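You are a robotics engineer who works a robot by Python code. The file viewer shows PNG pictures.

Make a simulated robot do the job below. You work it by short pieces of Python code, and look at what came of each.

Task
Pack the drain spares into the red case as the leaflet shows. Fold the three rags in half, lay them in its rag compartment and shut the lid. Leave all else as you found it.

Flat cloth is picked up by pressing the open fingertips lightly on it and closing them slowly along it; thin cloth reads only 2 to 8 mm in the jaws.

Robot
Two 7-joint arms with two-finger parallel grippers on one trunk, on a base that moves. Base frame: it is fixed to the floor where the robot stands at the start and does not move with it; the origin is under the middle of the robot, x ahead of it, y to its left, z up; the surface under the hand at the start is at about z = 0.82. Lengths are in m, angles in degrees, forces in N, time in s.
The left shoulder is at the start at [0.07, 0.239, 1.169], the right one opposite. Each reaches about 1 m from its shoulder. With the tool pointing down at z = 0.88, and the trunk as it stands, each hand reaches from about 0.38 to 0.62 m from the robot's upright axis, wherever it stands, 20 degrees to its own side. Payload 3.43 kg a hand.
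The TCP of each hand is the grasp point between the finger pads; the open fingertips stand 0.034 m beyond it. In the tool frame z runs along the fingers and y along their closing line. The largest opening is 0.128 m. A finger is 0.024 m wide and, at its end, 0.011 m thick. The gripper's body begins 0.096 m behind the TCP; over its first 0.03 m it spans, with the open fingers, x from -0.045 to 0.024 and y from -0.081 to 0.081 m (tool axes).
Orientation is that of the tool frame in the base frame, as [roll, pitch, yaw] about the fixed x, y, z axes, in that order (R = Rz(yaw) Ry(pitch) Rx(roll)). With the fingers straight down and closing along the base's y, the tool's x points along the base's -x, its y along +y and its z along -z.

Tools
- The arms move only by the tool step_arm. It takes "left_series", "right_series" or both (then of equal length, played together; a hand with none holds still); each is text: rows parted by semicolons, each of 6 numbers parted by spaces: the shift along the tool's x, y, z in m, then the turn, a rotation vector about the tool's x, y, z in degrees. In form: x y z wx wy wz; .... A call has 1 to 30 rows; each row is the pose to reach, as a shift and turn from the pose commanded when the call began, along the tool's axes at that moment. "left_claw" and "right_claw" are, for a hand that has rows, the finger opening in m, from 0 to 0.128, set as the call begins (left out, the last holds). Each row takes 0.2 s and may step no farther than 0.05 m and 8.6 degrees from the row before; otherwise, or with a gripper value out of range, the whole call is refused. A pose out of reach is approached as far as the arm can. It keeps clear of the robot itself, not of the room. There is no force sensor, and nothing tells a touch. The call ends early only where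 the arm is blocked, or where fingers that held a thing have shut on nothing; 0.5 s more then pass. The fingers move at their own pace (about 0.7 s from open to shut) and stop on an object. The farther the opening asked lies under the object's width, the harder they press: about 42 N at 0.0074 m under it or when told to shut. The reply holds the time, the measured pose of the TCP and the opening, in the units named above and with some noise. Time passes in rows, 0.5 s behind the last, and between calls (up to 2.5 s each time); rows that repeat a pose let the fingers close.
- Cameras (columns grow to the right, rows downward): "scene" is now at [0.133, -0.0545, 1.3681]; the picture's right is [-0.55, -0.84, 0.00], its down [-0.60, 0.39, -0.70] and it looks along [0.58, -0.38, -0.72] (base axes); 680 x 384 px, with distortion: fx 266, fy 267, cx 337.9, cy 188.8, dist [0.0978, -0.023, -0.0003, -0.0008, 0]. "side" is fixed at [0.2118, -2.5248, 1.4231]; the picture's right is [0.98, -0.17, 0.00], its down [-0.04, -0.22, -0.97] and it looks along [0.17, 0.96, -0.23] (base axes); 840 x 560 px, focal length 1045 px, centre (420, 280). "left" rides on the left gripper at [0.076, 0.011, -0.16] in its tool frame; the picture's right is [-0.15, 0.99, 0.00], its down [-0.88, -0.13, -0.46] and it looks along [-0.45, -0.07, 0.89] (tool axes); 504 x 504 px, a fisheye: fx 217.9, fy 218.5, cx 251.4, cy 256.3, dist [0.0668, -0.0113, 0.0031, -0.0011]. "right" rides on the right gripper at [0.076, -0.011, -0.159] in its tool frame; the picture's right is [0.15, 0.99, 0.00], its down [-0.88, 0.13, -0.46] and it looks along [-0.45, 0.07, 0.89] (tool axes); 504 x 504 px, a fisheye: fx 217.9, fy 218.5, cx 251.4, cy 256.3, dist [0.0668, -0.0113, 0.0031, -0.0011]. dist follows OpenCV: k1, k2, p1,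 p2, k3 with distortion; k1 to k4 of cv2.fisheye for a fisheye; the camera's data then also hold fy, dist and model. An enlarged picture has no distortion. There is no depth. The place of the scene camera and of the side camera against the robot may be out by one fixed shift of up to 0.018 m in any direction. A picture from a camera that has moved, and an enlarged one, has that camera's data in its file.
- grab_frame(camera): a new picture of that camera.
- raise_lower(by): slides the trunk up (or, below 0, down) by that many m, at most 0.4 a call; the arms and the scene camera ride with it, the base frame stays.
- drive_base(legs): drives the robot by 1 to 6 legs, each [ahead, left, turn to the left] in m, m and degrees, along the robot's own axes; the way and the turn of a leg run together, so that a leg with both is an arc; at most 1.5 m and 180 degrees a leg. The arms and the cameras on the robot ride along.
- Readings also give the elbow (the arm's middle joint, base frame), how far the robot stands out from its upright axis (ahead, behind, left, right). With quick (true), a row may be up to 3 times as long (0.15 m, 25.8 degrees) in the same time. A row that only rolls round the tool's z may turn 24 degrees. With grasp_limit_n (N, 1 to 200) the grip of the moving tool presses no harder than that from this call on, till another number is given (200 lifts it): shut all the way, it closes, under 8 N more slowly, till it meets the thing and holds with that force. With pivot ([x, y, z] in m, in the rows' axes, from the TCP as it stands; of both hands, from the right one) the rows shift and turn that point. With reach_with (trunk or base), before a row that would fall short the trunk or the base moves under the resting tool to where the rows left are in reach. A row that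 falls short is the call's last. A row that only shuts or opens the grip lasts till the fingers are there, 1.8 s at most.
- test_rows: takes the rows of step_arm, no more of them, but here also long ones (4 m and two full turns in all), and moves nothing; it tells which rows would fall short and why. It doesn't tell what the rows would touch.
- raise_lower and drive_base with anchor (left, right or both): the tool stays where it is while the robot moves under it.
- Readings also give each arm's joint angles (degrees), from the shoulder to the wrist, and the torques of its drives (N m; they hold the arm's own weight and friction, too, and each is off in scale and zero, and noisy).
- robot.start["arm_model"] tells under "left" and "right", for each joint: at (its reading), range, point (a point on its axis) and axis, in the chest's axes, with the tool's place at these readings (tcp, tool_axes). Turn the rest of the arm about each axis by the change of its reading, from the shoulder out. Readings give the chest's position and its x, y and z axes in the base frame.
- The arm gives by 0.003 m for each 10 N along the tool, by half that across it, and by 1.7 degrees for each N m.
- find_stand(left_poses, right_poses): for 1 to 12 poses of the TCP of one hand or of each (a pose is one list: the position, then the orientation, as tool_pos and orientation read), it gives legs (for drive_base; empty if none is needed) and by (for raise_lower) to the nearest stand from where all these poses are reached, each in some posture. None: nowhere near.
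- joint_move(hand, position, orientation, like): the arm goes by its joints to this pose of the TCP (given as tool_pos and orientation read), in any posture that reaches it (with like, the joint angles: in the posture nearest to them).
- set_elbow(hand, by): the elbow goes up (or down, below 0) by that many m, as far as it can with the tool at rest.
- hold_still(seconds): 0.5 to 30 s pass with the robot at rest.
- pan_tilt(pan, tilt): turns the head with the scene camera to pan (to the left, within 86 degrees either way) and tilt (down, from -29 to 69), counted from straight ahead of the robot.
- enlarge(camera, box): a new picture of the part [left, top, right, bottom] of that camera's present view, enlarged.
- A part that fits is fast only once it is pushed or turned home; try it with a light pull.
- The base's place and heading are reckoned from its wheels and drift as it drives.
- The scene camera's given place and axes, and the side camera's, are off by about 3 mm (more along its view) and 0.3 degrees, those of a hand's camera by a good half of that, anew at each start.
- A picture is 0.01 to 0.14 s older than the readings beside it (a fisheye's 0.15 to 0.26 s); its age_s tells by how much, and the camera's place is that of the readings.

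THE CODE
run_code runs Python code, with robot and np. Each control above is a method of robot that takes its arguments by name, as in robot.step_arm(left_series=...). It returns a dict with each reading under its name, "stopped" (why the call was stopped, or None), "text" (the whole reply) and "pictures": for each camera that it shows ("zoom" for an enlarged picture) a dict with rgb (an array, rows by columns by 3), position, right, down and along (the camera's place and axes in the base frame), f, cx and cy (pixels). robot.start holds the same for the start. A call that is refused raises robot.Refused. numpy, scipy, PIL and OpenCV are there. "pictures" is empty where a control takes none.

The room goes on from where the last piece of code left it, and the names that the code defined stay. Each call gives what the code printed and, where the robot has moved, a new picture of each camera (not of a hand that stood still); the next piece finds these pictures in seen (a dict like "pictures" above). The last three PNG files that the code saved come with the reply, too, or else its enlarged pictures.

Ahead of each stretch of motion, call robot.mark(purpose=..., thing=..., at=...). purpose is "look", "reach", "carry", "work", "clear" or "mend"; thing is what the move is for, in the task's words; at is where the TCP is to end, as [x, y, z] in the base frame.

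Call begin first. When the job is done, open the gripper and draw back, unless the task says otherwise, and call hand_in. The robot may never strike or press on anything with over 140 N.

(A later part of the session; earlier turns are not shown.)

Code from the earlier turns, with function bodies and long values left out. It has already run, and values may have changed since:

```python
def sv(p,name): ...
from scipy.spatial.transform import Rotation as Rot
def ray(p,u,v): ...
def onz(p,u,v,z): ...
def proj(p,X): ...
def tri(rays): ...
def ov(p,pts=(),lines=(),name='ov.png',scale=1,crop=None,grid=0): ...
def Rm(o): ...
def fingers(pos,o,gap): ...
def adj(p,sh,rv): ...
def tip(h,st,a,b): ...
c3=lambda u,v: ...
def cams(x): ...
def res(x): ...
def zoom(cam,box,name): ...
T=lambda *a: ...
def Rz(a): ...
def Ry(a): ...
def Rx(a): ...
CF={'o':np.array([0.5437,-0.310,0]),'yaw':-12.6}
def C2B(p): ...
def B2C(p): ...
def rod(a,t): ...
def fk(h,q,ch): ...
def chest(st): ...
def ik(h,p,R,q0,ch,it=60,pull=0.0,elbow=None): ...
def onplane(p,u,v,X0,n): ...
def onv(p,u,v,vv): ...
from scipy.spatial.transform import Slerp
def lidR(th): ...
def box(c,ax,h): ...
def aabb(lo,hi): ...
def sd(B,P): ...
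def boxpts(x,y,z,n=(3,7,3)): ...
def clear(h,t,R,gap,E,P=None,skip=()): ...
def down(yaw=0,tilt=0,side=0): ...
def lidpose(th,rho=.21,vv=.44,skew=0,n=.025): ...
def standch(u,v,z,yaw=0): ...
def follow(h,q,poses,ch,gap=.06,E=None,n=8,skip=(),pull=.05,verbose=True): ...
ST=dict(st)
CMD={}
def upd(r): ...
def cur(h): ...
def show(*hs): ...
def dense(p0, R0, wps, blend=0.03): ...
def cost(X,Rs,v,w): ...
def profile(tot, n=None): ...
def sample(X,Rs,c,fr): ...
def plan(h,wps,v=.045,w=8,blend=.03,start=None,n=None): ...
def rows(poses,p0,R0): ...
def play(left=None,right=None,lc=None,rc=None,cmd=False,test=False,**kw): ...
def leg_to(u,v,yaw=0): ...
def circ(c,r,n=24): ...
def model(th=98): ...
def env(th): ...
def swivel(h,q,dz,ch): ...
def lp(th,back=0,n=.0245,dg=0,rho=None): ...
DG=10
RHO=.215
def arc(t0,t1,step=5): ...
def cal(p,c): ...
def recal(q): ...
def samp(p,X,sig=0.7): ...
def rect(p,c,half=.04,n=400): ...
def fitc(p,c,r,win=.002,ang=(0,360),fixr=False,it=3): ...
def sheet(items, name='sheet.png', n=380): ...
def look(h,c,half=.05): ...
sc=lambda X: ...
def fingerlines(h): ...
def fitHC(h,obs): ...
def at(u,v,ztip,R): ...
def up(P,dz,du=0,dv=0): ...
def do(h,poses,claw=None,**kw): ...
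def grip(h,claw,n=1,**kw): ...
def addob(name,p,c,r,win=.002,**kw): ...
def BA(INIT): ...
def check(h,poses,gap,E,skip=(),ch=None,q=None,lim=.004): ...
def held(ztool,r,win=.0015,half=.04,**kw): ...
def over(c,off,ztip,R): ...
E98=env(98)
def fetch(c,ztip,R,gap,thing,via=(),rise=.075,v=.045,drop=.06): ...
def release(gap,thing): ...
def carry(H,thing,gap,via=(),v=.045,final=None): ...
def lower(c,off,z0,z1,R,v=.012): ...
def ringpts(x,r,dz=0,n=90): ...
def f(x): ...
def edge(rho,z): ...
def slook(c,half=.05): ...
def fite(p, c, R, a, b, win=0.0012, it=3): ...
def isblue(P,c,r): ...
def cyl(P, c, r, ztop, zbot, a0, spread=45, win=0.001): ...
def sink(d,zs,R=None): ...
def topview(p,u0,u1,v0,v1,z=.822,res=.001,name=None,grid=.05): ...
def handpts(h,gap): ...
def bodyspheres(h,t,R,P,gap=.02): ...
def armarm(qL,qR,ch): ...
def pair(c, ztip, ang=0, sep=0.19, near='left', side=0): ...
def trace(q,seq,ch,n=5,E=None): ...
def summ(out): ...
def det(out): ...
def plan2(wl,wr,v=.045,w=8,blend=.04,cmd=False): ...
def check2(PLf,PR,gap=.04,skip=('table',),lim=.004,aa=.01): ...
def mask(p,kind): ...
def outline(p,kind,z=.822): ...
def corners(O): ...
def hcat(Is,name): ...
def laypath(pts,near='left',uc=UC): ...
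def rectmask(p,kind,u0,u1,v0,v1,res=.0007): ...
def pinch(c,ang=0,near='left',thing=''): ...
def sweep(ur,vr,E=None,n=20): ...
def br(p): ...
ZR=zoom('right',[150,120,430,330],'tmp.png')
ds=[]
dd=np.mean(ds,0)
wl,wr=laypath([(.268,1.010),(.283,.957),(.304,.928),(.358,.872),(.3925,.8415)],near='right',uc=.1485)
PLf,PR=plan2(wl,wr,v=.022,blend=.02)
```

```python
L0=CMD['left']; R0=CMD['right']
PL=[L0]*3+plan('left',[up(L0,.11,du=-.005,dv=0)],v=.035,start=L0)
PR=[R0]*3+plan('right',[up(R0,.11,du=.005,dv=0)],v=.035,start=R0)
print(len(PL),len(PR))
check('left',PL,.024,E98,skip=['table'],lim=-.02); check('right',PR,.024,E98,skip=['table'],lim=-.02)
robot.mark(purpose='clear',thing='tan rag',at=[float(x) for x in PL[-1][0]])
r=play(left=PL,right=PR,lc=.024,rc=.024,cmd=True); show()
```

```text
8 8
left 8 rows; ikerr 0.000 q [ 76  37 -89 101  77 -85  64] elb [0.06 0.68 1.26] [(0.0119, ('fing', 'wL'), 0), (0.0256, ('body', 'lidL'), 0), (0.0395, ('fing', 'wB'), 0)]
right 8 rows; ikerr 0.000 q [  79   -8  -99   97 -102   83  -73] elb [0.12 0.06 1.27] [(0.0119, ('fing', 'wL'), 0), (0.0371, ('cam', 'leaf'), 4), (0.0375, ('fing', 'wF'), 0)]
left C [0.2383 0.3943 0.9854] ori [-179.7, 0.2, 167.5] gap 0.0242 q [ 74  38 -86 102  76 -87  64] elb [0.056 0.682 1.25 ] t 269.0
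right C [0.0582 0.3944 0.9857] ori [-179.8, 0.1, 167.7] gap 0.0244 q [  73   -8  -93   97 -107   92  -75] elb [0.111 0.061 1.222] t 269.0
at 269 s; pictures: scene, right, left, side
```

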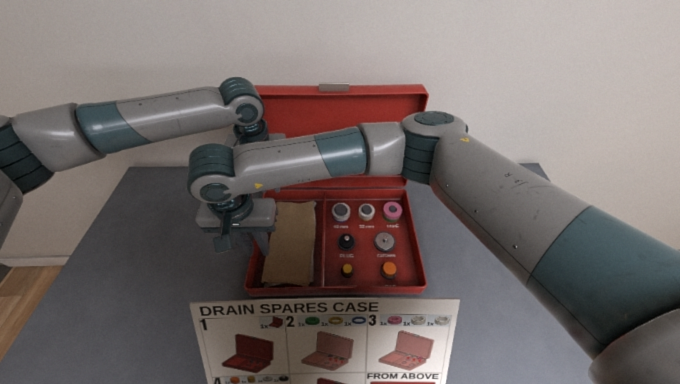

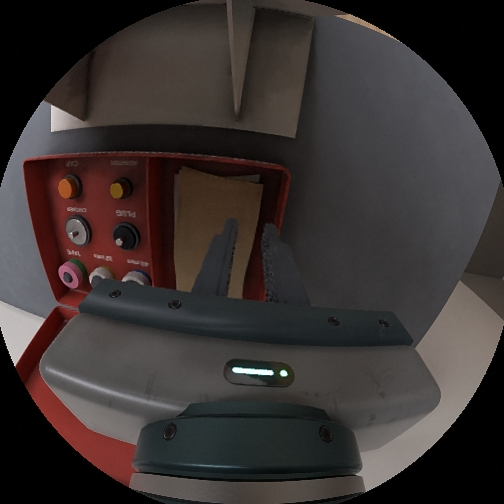

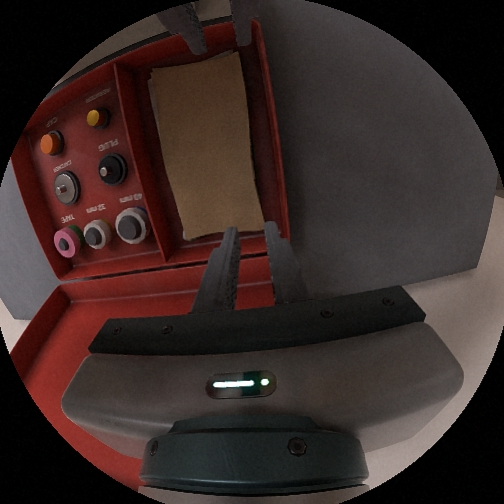

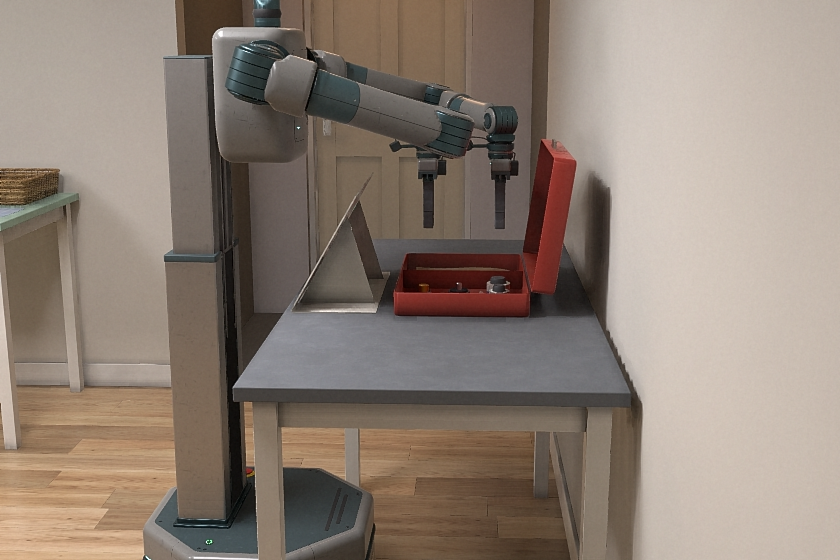

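```python
a=zoom('scene',[240,180,440,310],'z1.png')
b=zoom('side',[380,230,580,330],'z2.png')
c=zoom('left',[30,10,310,290],'z3.png')
```

```text
at 269 s; pictures: z1.png, z2.png, z3.png
```

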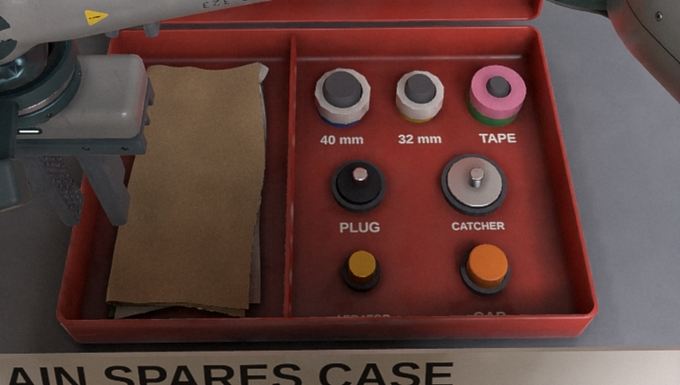

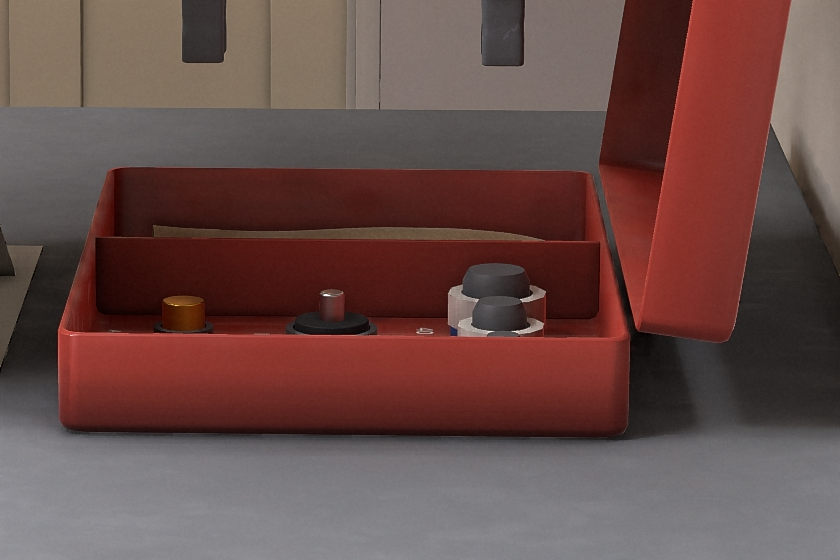

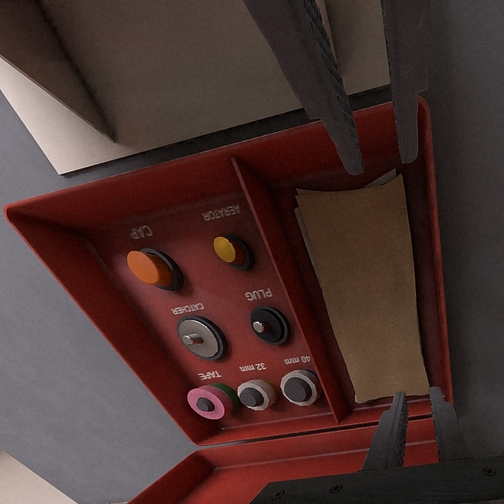

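```python
L0=CMD['left']; R0=CMD['right']
RHO=.25
Lpre=lp(98,.075,dg=DG); Lg=lp(98,dg=DG)
print(np.round(B2C(Lpre[0]),3))
def sl(Ra,Rb,f): return Slerp([0,1],Rot.from_matrix([Ra,Rb]))(f).as_matrix()
wl=[(C2B([.25,.50,1.03]),sl(L0[1],Lpre[1],.35)),(C2B([.31,.535,1.10]),sl(L0[1],Lpre[1],.8)),(Lpre[0],Lpre[1],.02)]
Rr=down(25)
wr=[(C2B([.11,.30,1.0]),down(5)),(C2B([.11,-.05,1.0]),down(20)),(C2B([.05,-.22,1.02]),down(20))]
PL,PR=plan2(wl,wr,cmd=True)
try:
    q=check('left',PL,.085,E98)
    q=check('left',plan('left',[Lg],v=.03,start=Lpre),.085,E98,q=q,lim=-1)
    A=arc(98,5)
    ths=98+(5-98)*profile(93/5)
    q=check('left',A,.055,[env(t) for t in ths],q=q,skip=['lidtop','lidL','lidF','lidB'],lim=-1)
except AssertionError as e: print(e)
try:
    check('right',PR,.024,E98)
except AssertionError as e: print(e)
print(check2(PL,PR,.085))
print(robot.start['arm_model']['left'])
```

```text
[0.361 0.509 1.134]
left 17 rows; ikerr 0.000 q [ 61  38 -45  43 136 -95  97] elb [0.03 0.69 1.19] [(0.0093, ('body', 'lidL'), 3), (0.0099, ('body', 'lidF'), 3), (0.0143, ('body', 'wall'), 16)]
left 4 rows; ikerr 0.000 q [ 54  34 -37  54 128 -88 104] elb [0.03 0.67 1.15] [(0.0146, ('body', 'wall'), 0), (0.017, ('fing', 'lidL'), 1), (0.017, ('fing', 'lidtop'), 1)]
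left 20 rows; ikerr 0.000 q [-10  27   6  97 116 -82   3] elb [-0.32  0.64  0.97] [(0.0062, ('fing', 'wL'), 19), (0.0193, ('body', 'table'), 19), (0.0311, ('body', 'wall'), 0)]
right 17 rows; ikerr 0.000 q [  82   81  -98  129 -101   78 -151] elb [-0.19 -0.45  1.33] [(0.0762, ('cam', 'leaf'), 0), (0.0877, ('fing', 'wL'), 0), (0.091, ('fing', 'wR'), 9)]
left 17 rows; ikerr 0.000 q [ 61  38 -45  43 136 -95  97] elb [0.03 0.69 1.19] [(0.0093, ('body', 'lidL'), 3), (0.0099, ('body', 'lidF'), 3), (0.0143, ('body', 'wall'), 16)]
right 17 rows; ikerr 0.000 q [  82   81  -98  129 -101   78 -151] elb [-0.19 -0.45  1.33] [(0.0762, ('cam', 'leaf'), 0), (0.08, ('fing', 'wL'), 0), (0.091, ('fing', 'wR'), 8)]
arm-arm 0.043
None
{'at': [95.64, 0.17, -84.04, 72.47, 93.48, -97.29, 72.85], 'range': [[-66.0, 170.0], [-23.0, 147.0], [-147.0, 147.0], [2.0, 144.0], [-164.0, 164.0], [-115.0, 115.0], [-172.0, 172.0]], 'point': [[0.0659, 0.166, 0.0002], [0.0659, 0.2422, 0.0], [0.1938, 0.2426, 0.0131], [0.4919, 0.2111, 0.047], [0.5544, 0.119, 0.0633], [0.6213, -0.0978, 0.0934], [0.6217, -0.098, 0.0384]], 'axis': [[0.0, -1.0, 0.0023], [-0.1017, 0.0023, 0.9948], [-0.9948, -0.0032, -0.1017], [0.1014, -0.1061, -0.9892], [-0.2925, 0.9472, -0.1316], [-0.9553, -0.2956, -0.0048], [-0.006, 0.0031, 1.0]], 'slides': [False, False, False, False, False, False, False], 'tcp': [0.6228, -0.0986, -0.1425], 'tool_axes': [[-1.0, -0.0007, -0.006], [-0.0007, 1.0, -0.0031], [0.006, -0.0031, -1.0]]}
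at 269 s; pictures: none, as the robot has not moved
```

```python
RHO=.24
Lpre=lp(98,.075,dg=DG); Lg=lp(98,dg=DG)
wl=[(C2B([.225,.505,1.02]),sl(L0[1],Lpre[1],.25)),(C2B([.29,.545,1.09]),sl(L0[1],Lpre[1],.75)),(Lpre[0],Lpre[1],.02)]
for yaw,tilt in [(0,0),(-20,0),(-20,20),(-30,30)]:
    wr=[(C2B([.11,.29,1.0]),down(0)),(C2B([.15,-.02,1.0]),down(yaw*.7,tilt*.7)),(C2B([.13,-.19,1.0]),down(yaw,tilt))]
    PL,PR=plan2(wl,wr,cmd=True)
    try: check('right',PR,.024,E98)
    except AssertionError as e: print(e)
q=check('left',PL,.085,E98)
```

```text
right 17 rows; ikerr 0.000 q [  81   69  -98  117 -100   77 -130] elb [-0.1  -0.42  1.32] [(0.0745, ('cam', 'leaf'), 0), (0.0871, ('fing', 'wL'), 0), (0.0914, ('fing', 'wR'), 10)]
right 17 rows; ikerr 0.000 q [  81   69  -97  117 -101   77 -110] elb [-0.11 -0.42  1.32] [(0.0745, ('cam', 'leaf'), 0), (0.0871, ('fing', 'wL'), 0), (0.0912, ('fing', 'wR'), 10)]
right 17 rows; ikerr 0.000 q [  74   76  -96  130 -125   65  -98] elb [-0.16 -0.44  1.31] [(0.0745, ('cam', 'leaf'), 0), (0.0871, ('fing', 'wL'), 0), (0.089, ('fing', 'wR'), 10)]
right 17 rows; ikerr 0.000 q [  68   79  -94  134 -141   61  -81] elb [-0.18 -0.45  1.31] [(0.0745, ('cam', 'leaf'), 0), (0.0871, ('fing', 'wL'), 0), (0.088, ('fing', 'wR'), 10)]
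left 17 rows; ikerr 0.000 q [ 60  38 -46  42 136 -95  96] elb [0.03 0.69 1.19] [(0.0157, ('body', 'wall'), 16), (0.0338, ('body', 'lidL'), 3), (0.0387, ('body', 'lidF'), 3)]
at 269 s; pictures: none, as the robot has not moved
```

```python
wr=[(C2B([.11,.29,1.0]),down(0)),(C2B([.15,-.02,1.0]),down(-14,7)),(C2B([.14,-.19,1.0]),down(-20,10))]
PL,PR=plan2(wl,wr,cmd=True)
check2(PL,PR,.085)
play(left=PL,right=PR,cmd=True,test=True)
robot.mark(purpose='reach',thing='lid of the red case',at=[float(x) for x in Lg[0]])
r=play(left=PL,right=PR,lc=.085,cmd=True); show()
```

```text
left 17 rows; ikerr 0.000 q [ 60  38 -46  42 136 -95  96] elb [0.03 0.69 1.19] [(0.0157, ('body', 'wall'), 16), (0.0338, ('body', 'lidL'), 3), (0.0387, ('body', 'lidF'), 3)]
right 17 rows; ikerr 0.000 q [  79   72  -97  122 -111   71 -106] elb [-0.13 -0.43  1.31] [(0.0745, ('cam', 'leaf'), 0), (0.0796, ('fing', 'wL'), 0), (0.0891, ('fing', 'wR'), 9)]
arm-arm 0.043
every row is in reach
left C [0.3593 0.5103 1.1234] ori [141.3, -77.5, -64.5] gap 0.0853 q [ 63  40 -56  43 145 -93  92] elb [0.028 0.699 1.208] t 273.7
right C [ 0.1406 -0.1873  1.0015] ori [176.7, 9.2, 147.5] gap 0.0244 q [  72   72  -88  123 -111   75 -106] elb [-0.13  -0.432  1.297] t 273.7
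at 274 s; pictures: scene, right, left, side
```

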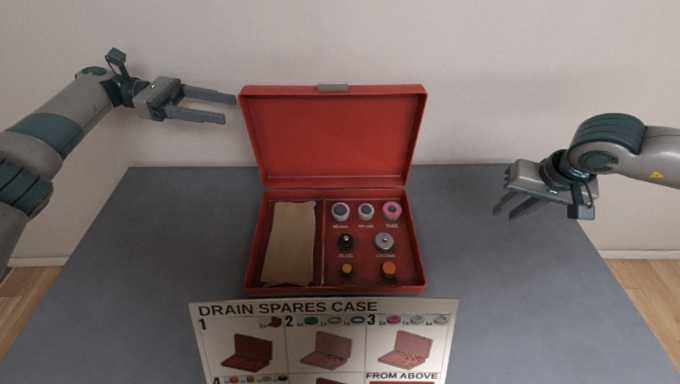

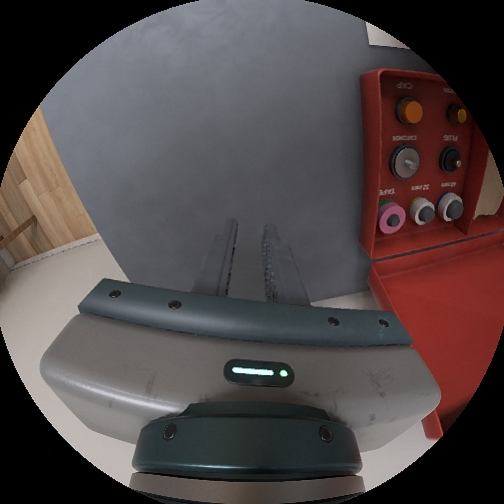

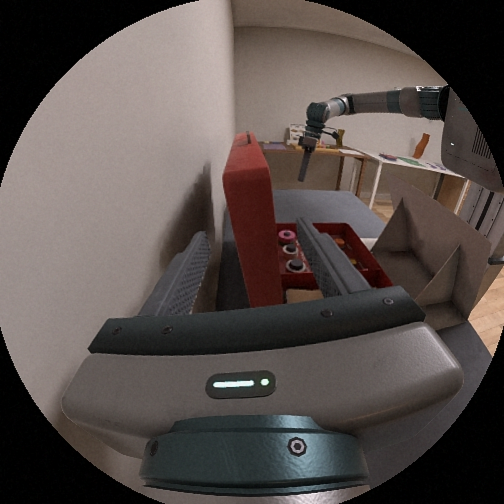

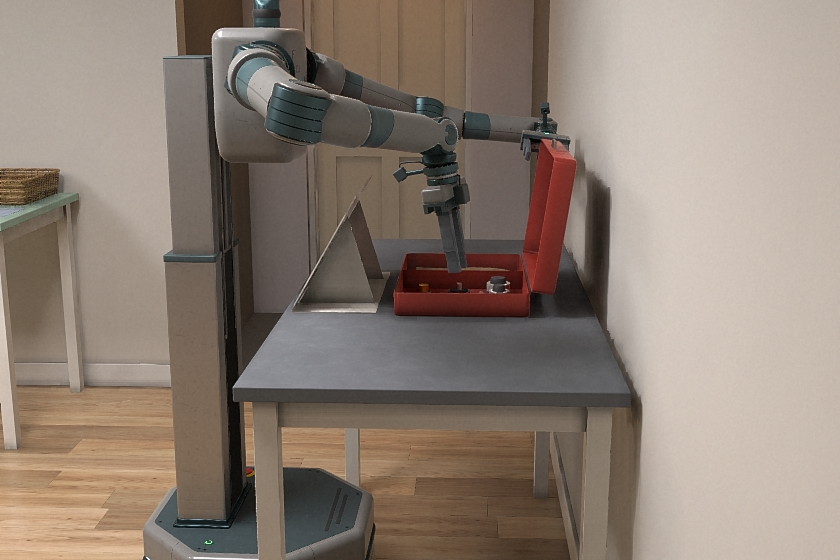

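```python
pl=cal(seen['left'],'left'); 
ov(pl,lines=model(98),name='o1.png',scale=2)
ps=zoom('scene',[220,70,450,310],'z1.png')
ov(ps,lines=model(98),name='o2.png',scale=2)
ps2=zoom('scene',[245,185,345,300],'z2.png')
topview(ps2,-.02,.32,.22,.46,.835,.0005,'t1.png')
```

```text
at 274 s; pictures: o2.png, z2.png, t1.png
```

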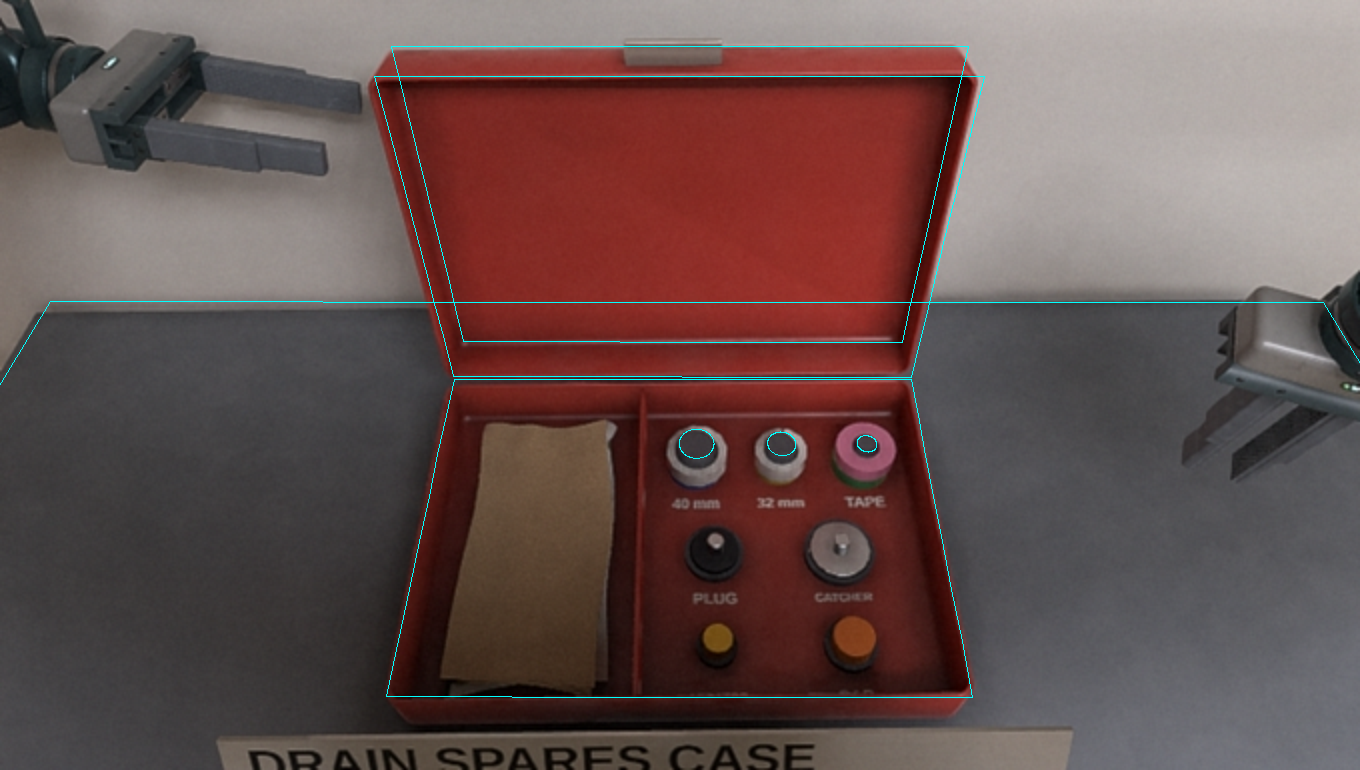

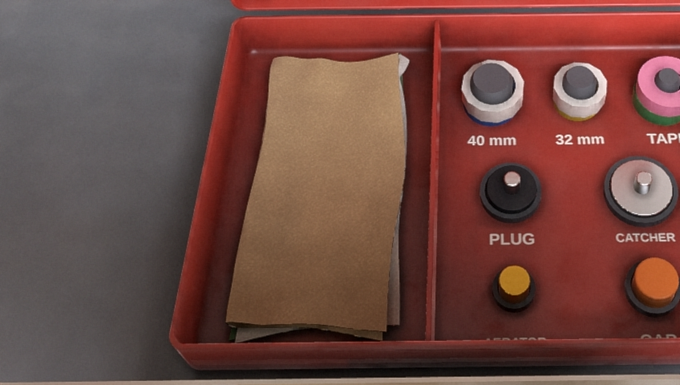

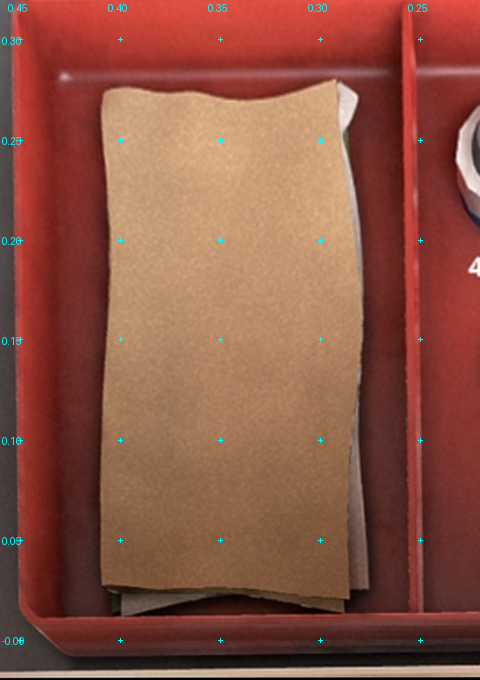

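```python
P=plan('left',[Lg],v=.03,start=CMD['left'])
check('left',P,.085,E98)
robot.mark(purpose='reach',thing='lid of the red case',at=[float(x) for x in Lg[0]])
r=play(left=P,cmd=True); show()
ths=98+(7-98)*profile(91/5)
A=[lp(t,dg=DG) for t in ths]
q=check('left',A,.055,[env(t) for t in ths],skip=['lidtop','lidL','lidF','lidB'],lim=.003)
play(left=A,cmd=True,test=True)
```

```text
left 4 rows; ikerr 0.000 q [ 55  35 -43  53 133 -86 101] elb [0.03 0.67 1.16] [(0.016, ('body', 'wall'), 0), (0.017, ('fing', 'lidL'), 1), (0.017, ('fing', 'lidtop'), 1)]
left C [0.3576 0.4367 1.1107] ori [141.3, -77.5, -64.6] gap 0.0853 q [ 58  38 -52  54 141 -83  97] elb [0.022 0.688 1.179] t 275.7
right C [ 0.1406 -0.1875  1.0014] ori [176.7, 9.2, 147.5] gap 0.0244 q [  72   72  -88  123 -111   75 -106] elb [-0.13  -0.432  1.297] t 275.7
left 20 rows; ikerr 0.000 q [ -9  28   4  96 117 -81   6] elb [-0.31  0.65  0.97] [(0.0127, ('fing', 'wL'), 19), (0.0267, ('body', 'table'), 19), (0.0317, ('body', 'wall'), 0)]
every row is in reach
at 276 s; pictures: scene, left, side
```

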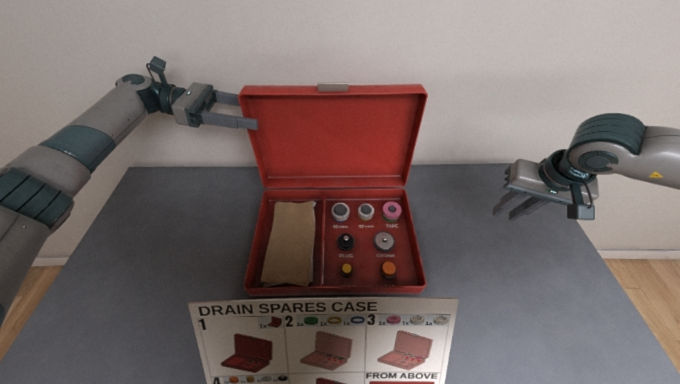

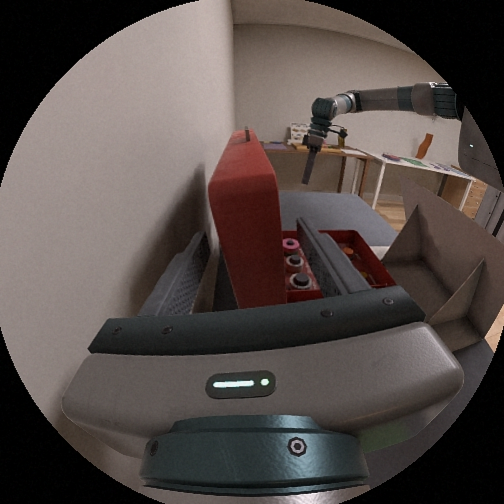

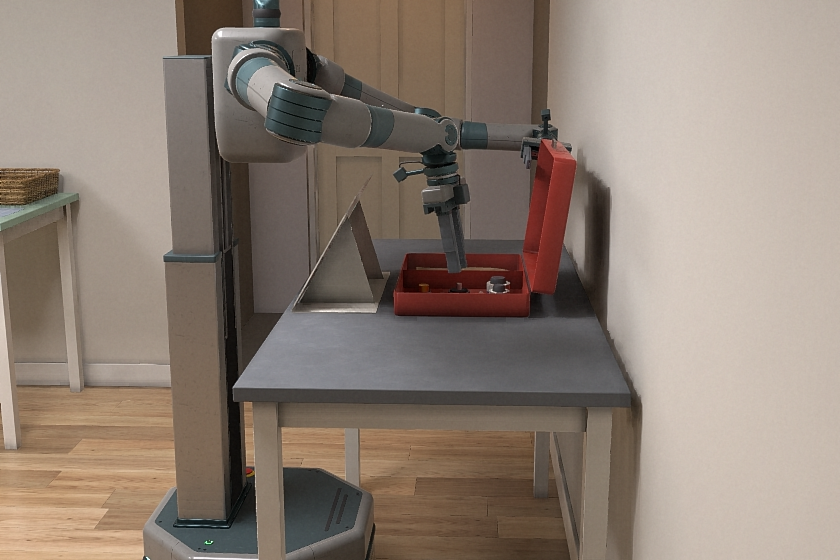

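```python
ths=98+(7-98)*profile(91/4.5)
A=[Lg]+[lp(t,dg=DG) for t in ths]
robot.mark(purpose='work',thing='lid of the red case',at=[float(x) for x in A[-1][0]])
r=play(left=A,lc=.055,cmd=True); show()
print(r['text'])
a=zoom('side',[380,230,580,330],'z2.png')
```

```text
left C [0.0645 0.4366 0.9291] ori [-90.9, -7.0, 177.6] gap 0.0545 q [ -6  46 -18  96 138 -63  -9] elb [-0.292  0.743  1.041] t 282.2
right C [ 0.1407 -0.1874  1.0013] ori [176.7, 9.2, 147.5] gap 0.0244 q [  72   71  -88  123 -111   75 -106] elb [-0.129 -0.431  1.297] t 282.2
time_s: 282.2
left_tool_pos: [0.6978, 0.1061, 0.9291]
left_orientation: [-90.9, -7.0, 177.6]
left_finger_gap: 0.0545
left_joint angles: [-6.4, 45.7, -17.6, 96.0, 138.0, -63.4, -8.8]
left_joint torques: [5.26, 12.13, 5.64, 7.24, 1.08, -0.99, -0.14]
left_elbow: [0.417, 0.483, 1.041]
right_tool_pos: [0.636, -0.5195, 1.0013]
right_orientation: [176.7, 9.2, 147.5]
right_finger_gap: 0.0244
right_joint angles: [71.6, 71.3, -87.6, 123.0, -111.4, 74.8, -106.0]
right_joint torques: [12.23, 4.97, 5.08, 3.14, -0.16, -0.23, 0.42]
right_elbow: [0.32, -0.698, 1.297]
left joints allow a turn about the tool's z of: [180.0, -200.0]
trunk travel left (down, up): [-0.828, 0.112]
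robot x, y, heading: [0.2378, -0.0281, -12.7]
stands out: [0.53, 0.3, 0.62, 0.71]
chest position: [0.2378, -0.0297, 1.3487]
chest axes: [[0.9758, -0.2185, -0.0025], [0.2185, 0.9758, 0.0002], [0.0024, -0.0007, 1.0]]
head pan, tilt: [0.0, 52.0]
at 282 s; pictures: scene, left, side, z2.png
```

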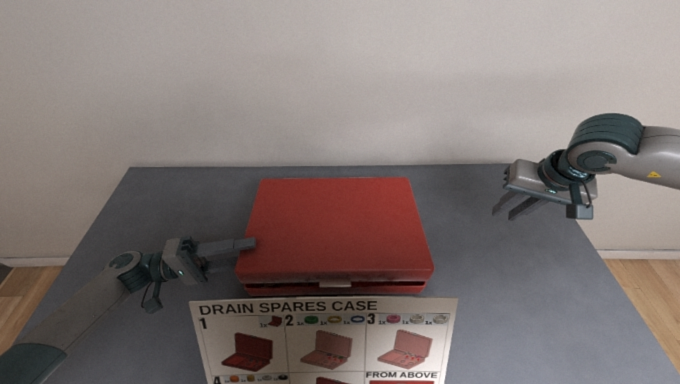

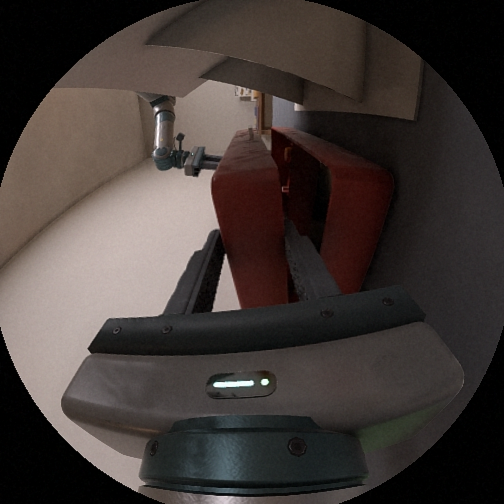

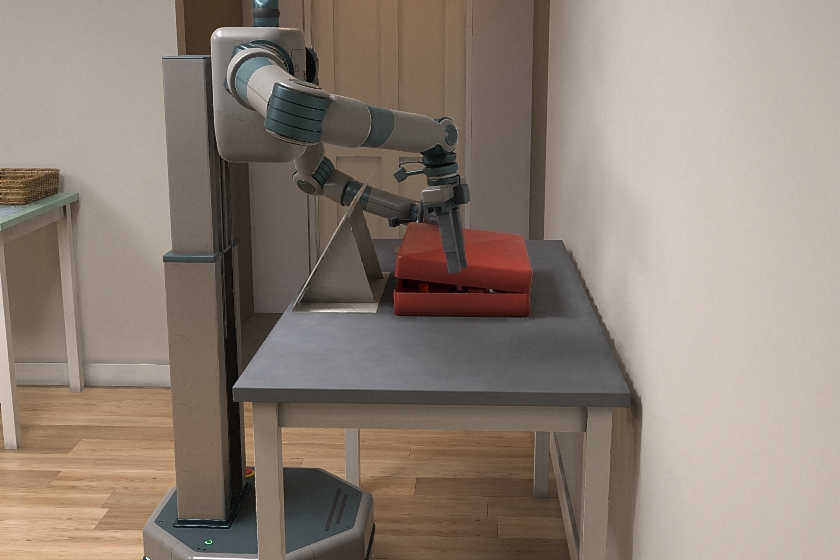

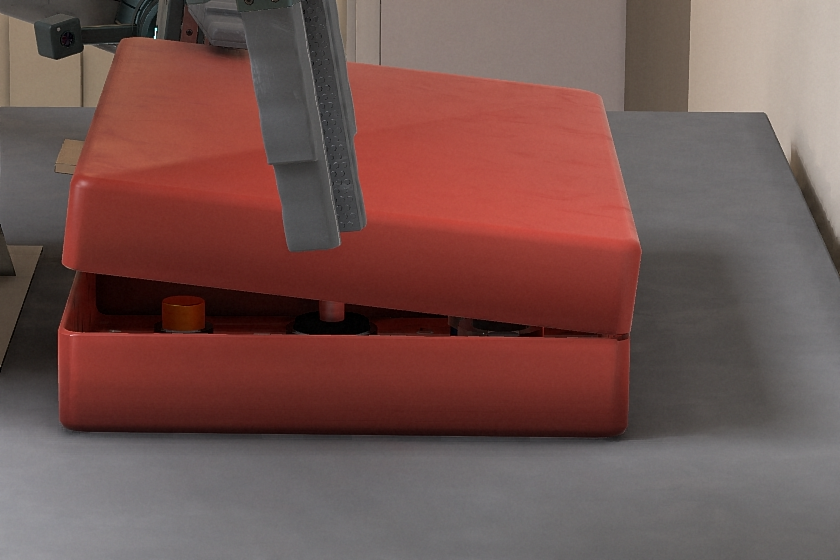

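```python
W=[lp(5.4,.009,dg=DG),lp(4.5,.018,dg=DG),lp(4.1,.026,dg=DG),lp(4.0,.033,dg=DG),lp(4.0,.041,dg=DG),lp(4.2,.056,dg=DG),lp(4.5,.070,dg=DG)]
q=check('left',W,.055,[env(t) for t in [5,4,3.5,3,0,0,0]],skip=['lidtop','lidL','lidF','lidB'],lim=.002)
play(left=W,cmd=True,test=True)
robot.mark(purpose='work',thing='lid of the red case',at=[float(x) for x in W[-1][0]])
r=play(left=W,cmd=True); show()
a=zoom('side',[380,230,580,330],'z2.png')
b=zoom('scene',[220,160,450,310],'z1.png')
```

```text
left 7 rows; ikerr 0.000 q [-10  38   0  89 129 -81  -6] elb [-0.32  0.71  1.01] [(0.0036, ('fing', 'wL'), 3), (0.0147, ('body', 'table'), 3), (0.0436, ('fing', 'wF'), 3)]
every row is in reach
left C [0.0508 0.5055 0.92  ] ori [-90.8, -4.1, 177.6] gap 0.054 q [ -9  48 -12  89 141 -73 -16] elb [-0.304  0.757  1.056] t 284.2
right C [ 0.1406 -0.1873  1.0013] ori [176.7, 9.2, 147.5] gap 0.0244 q [  72   71  -88  123 -111   75 -106] elb [-0.129 -0.431  1.297] t 284.2
at 284 s; pictures: scene, left, side, z2.png, z1.png
```

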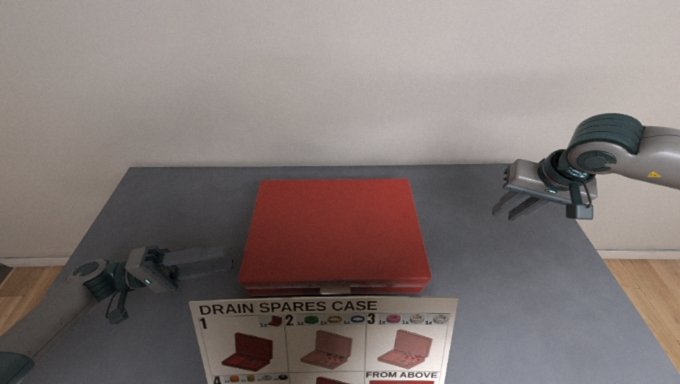

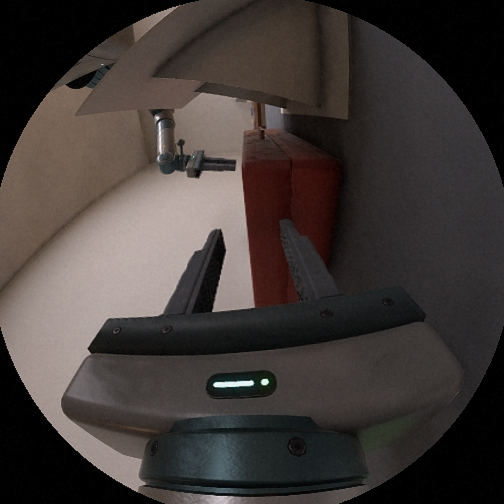

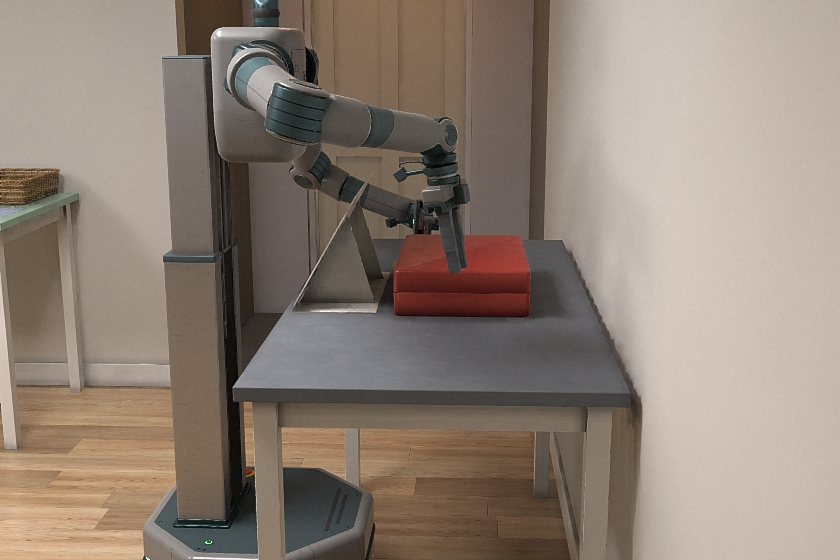

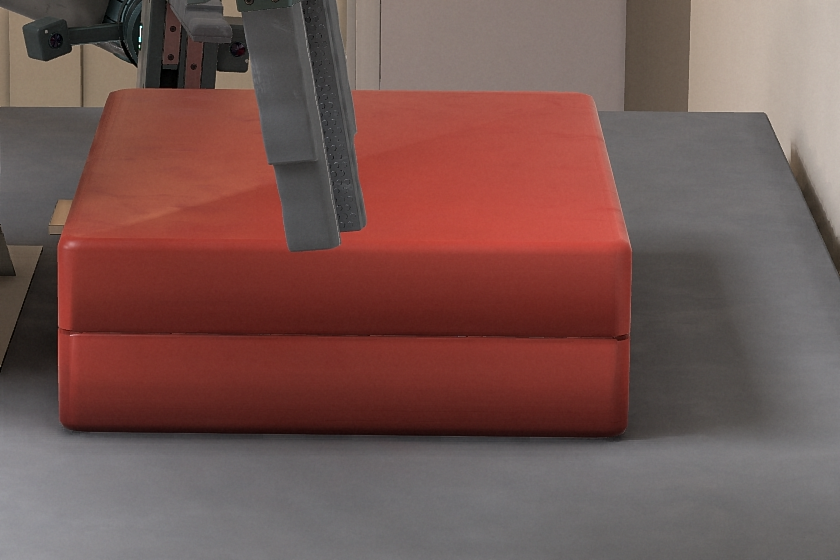

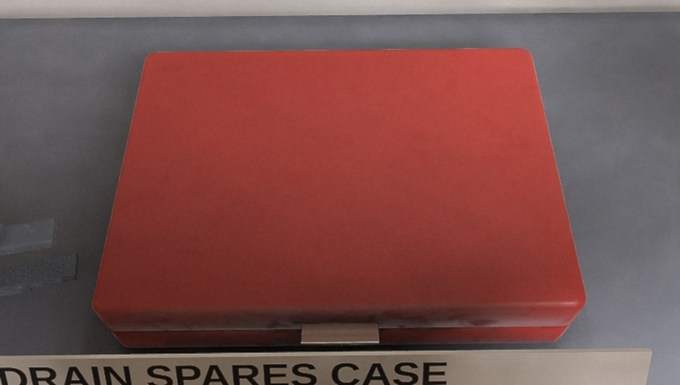

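```python
a=zoom('side',[385,272,445,312],'z1.png')
b=zoom('left',[235,110,355,230],'z2.png')
c=zoom('scene',[170,280,480,384],'z3.png')
```

```text
at 284 s; pictures: z1.png, z2.png, z3.png
```

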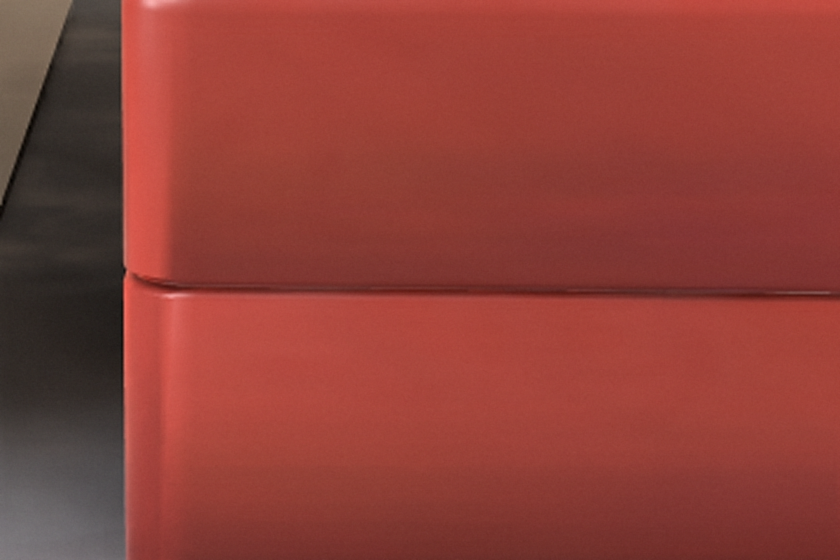

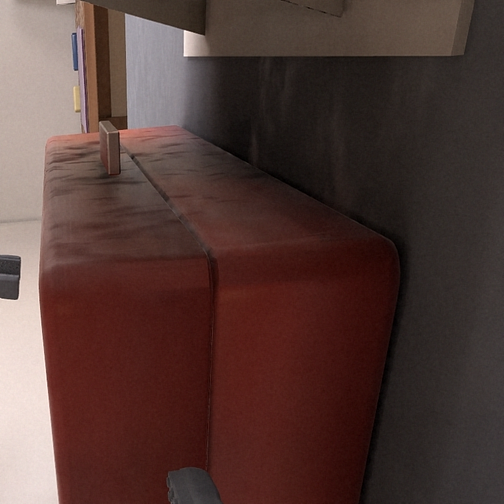

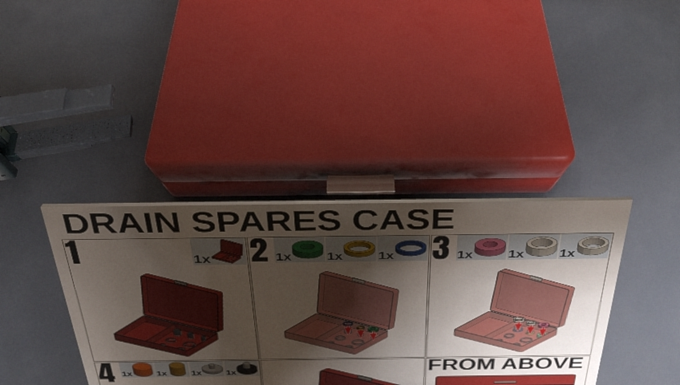

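```python
L0=CMD['left']
Lend=up(L0,.10,du=.01,dv=.06)
P=plan('left',[Lend],v=.035,start=L0)
check('left',P,.085,env(0))
robot.mark(purpose='clear',thing='lid of the red case',at=[float(x) for x in Lend[0]])
r=play(left=P,lc=.085,cmd=True); show()
```

```text
left 5 rows; ikerr 0.000 q [-12  47   8  95 137 -82   2] elb [-0.31  0.76  1.06] [(0.034, ('body', 'table'), 0), (0.0434, ('fing', 'lidL'), 0), (0.0444, ('fing', 'wL'), 0)]
left C [0.0603 0.5652 1.0202] ori [-90.9, -4.3, 177.6] gap 0.0851 q [-13  55   0  95 146 -76  -6] elb [-0.313  0.795  1.102] t 285.7
right C [ 0.1406 -0.1872  1.0016] ori [176.7, 9.2, 147.5] gap 0.0244 q [  72   71  -88  123 -111   75 -106] elb [-0.129 -0.432  1.297] t 285.7
at 286 s; pictures: scene, left, side
```

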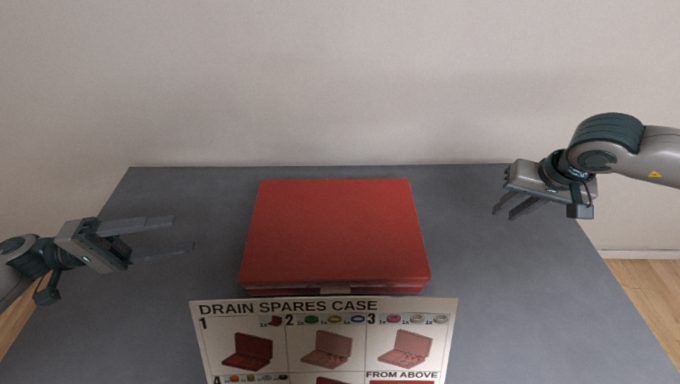

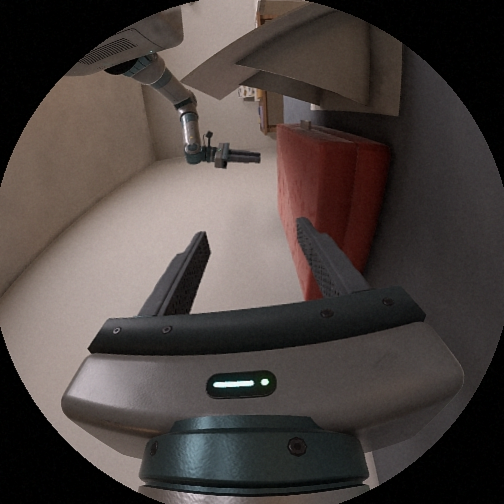

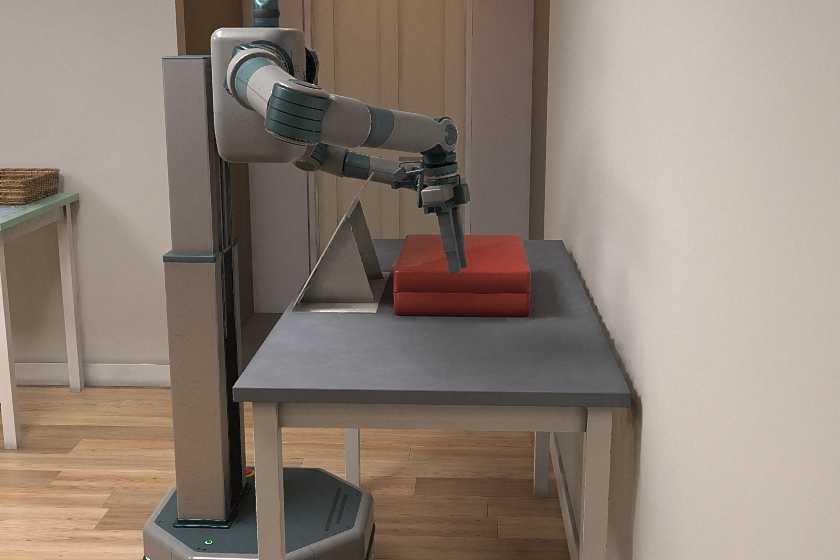

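Request:
hand_in()

```text
Handed in.
```

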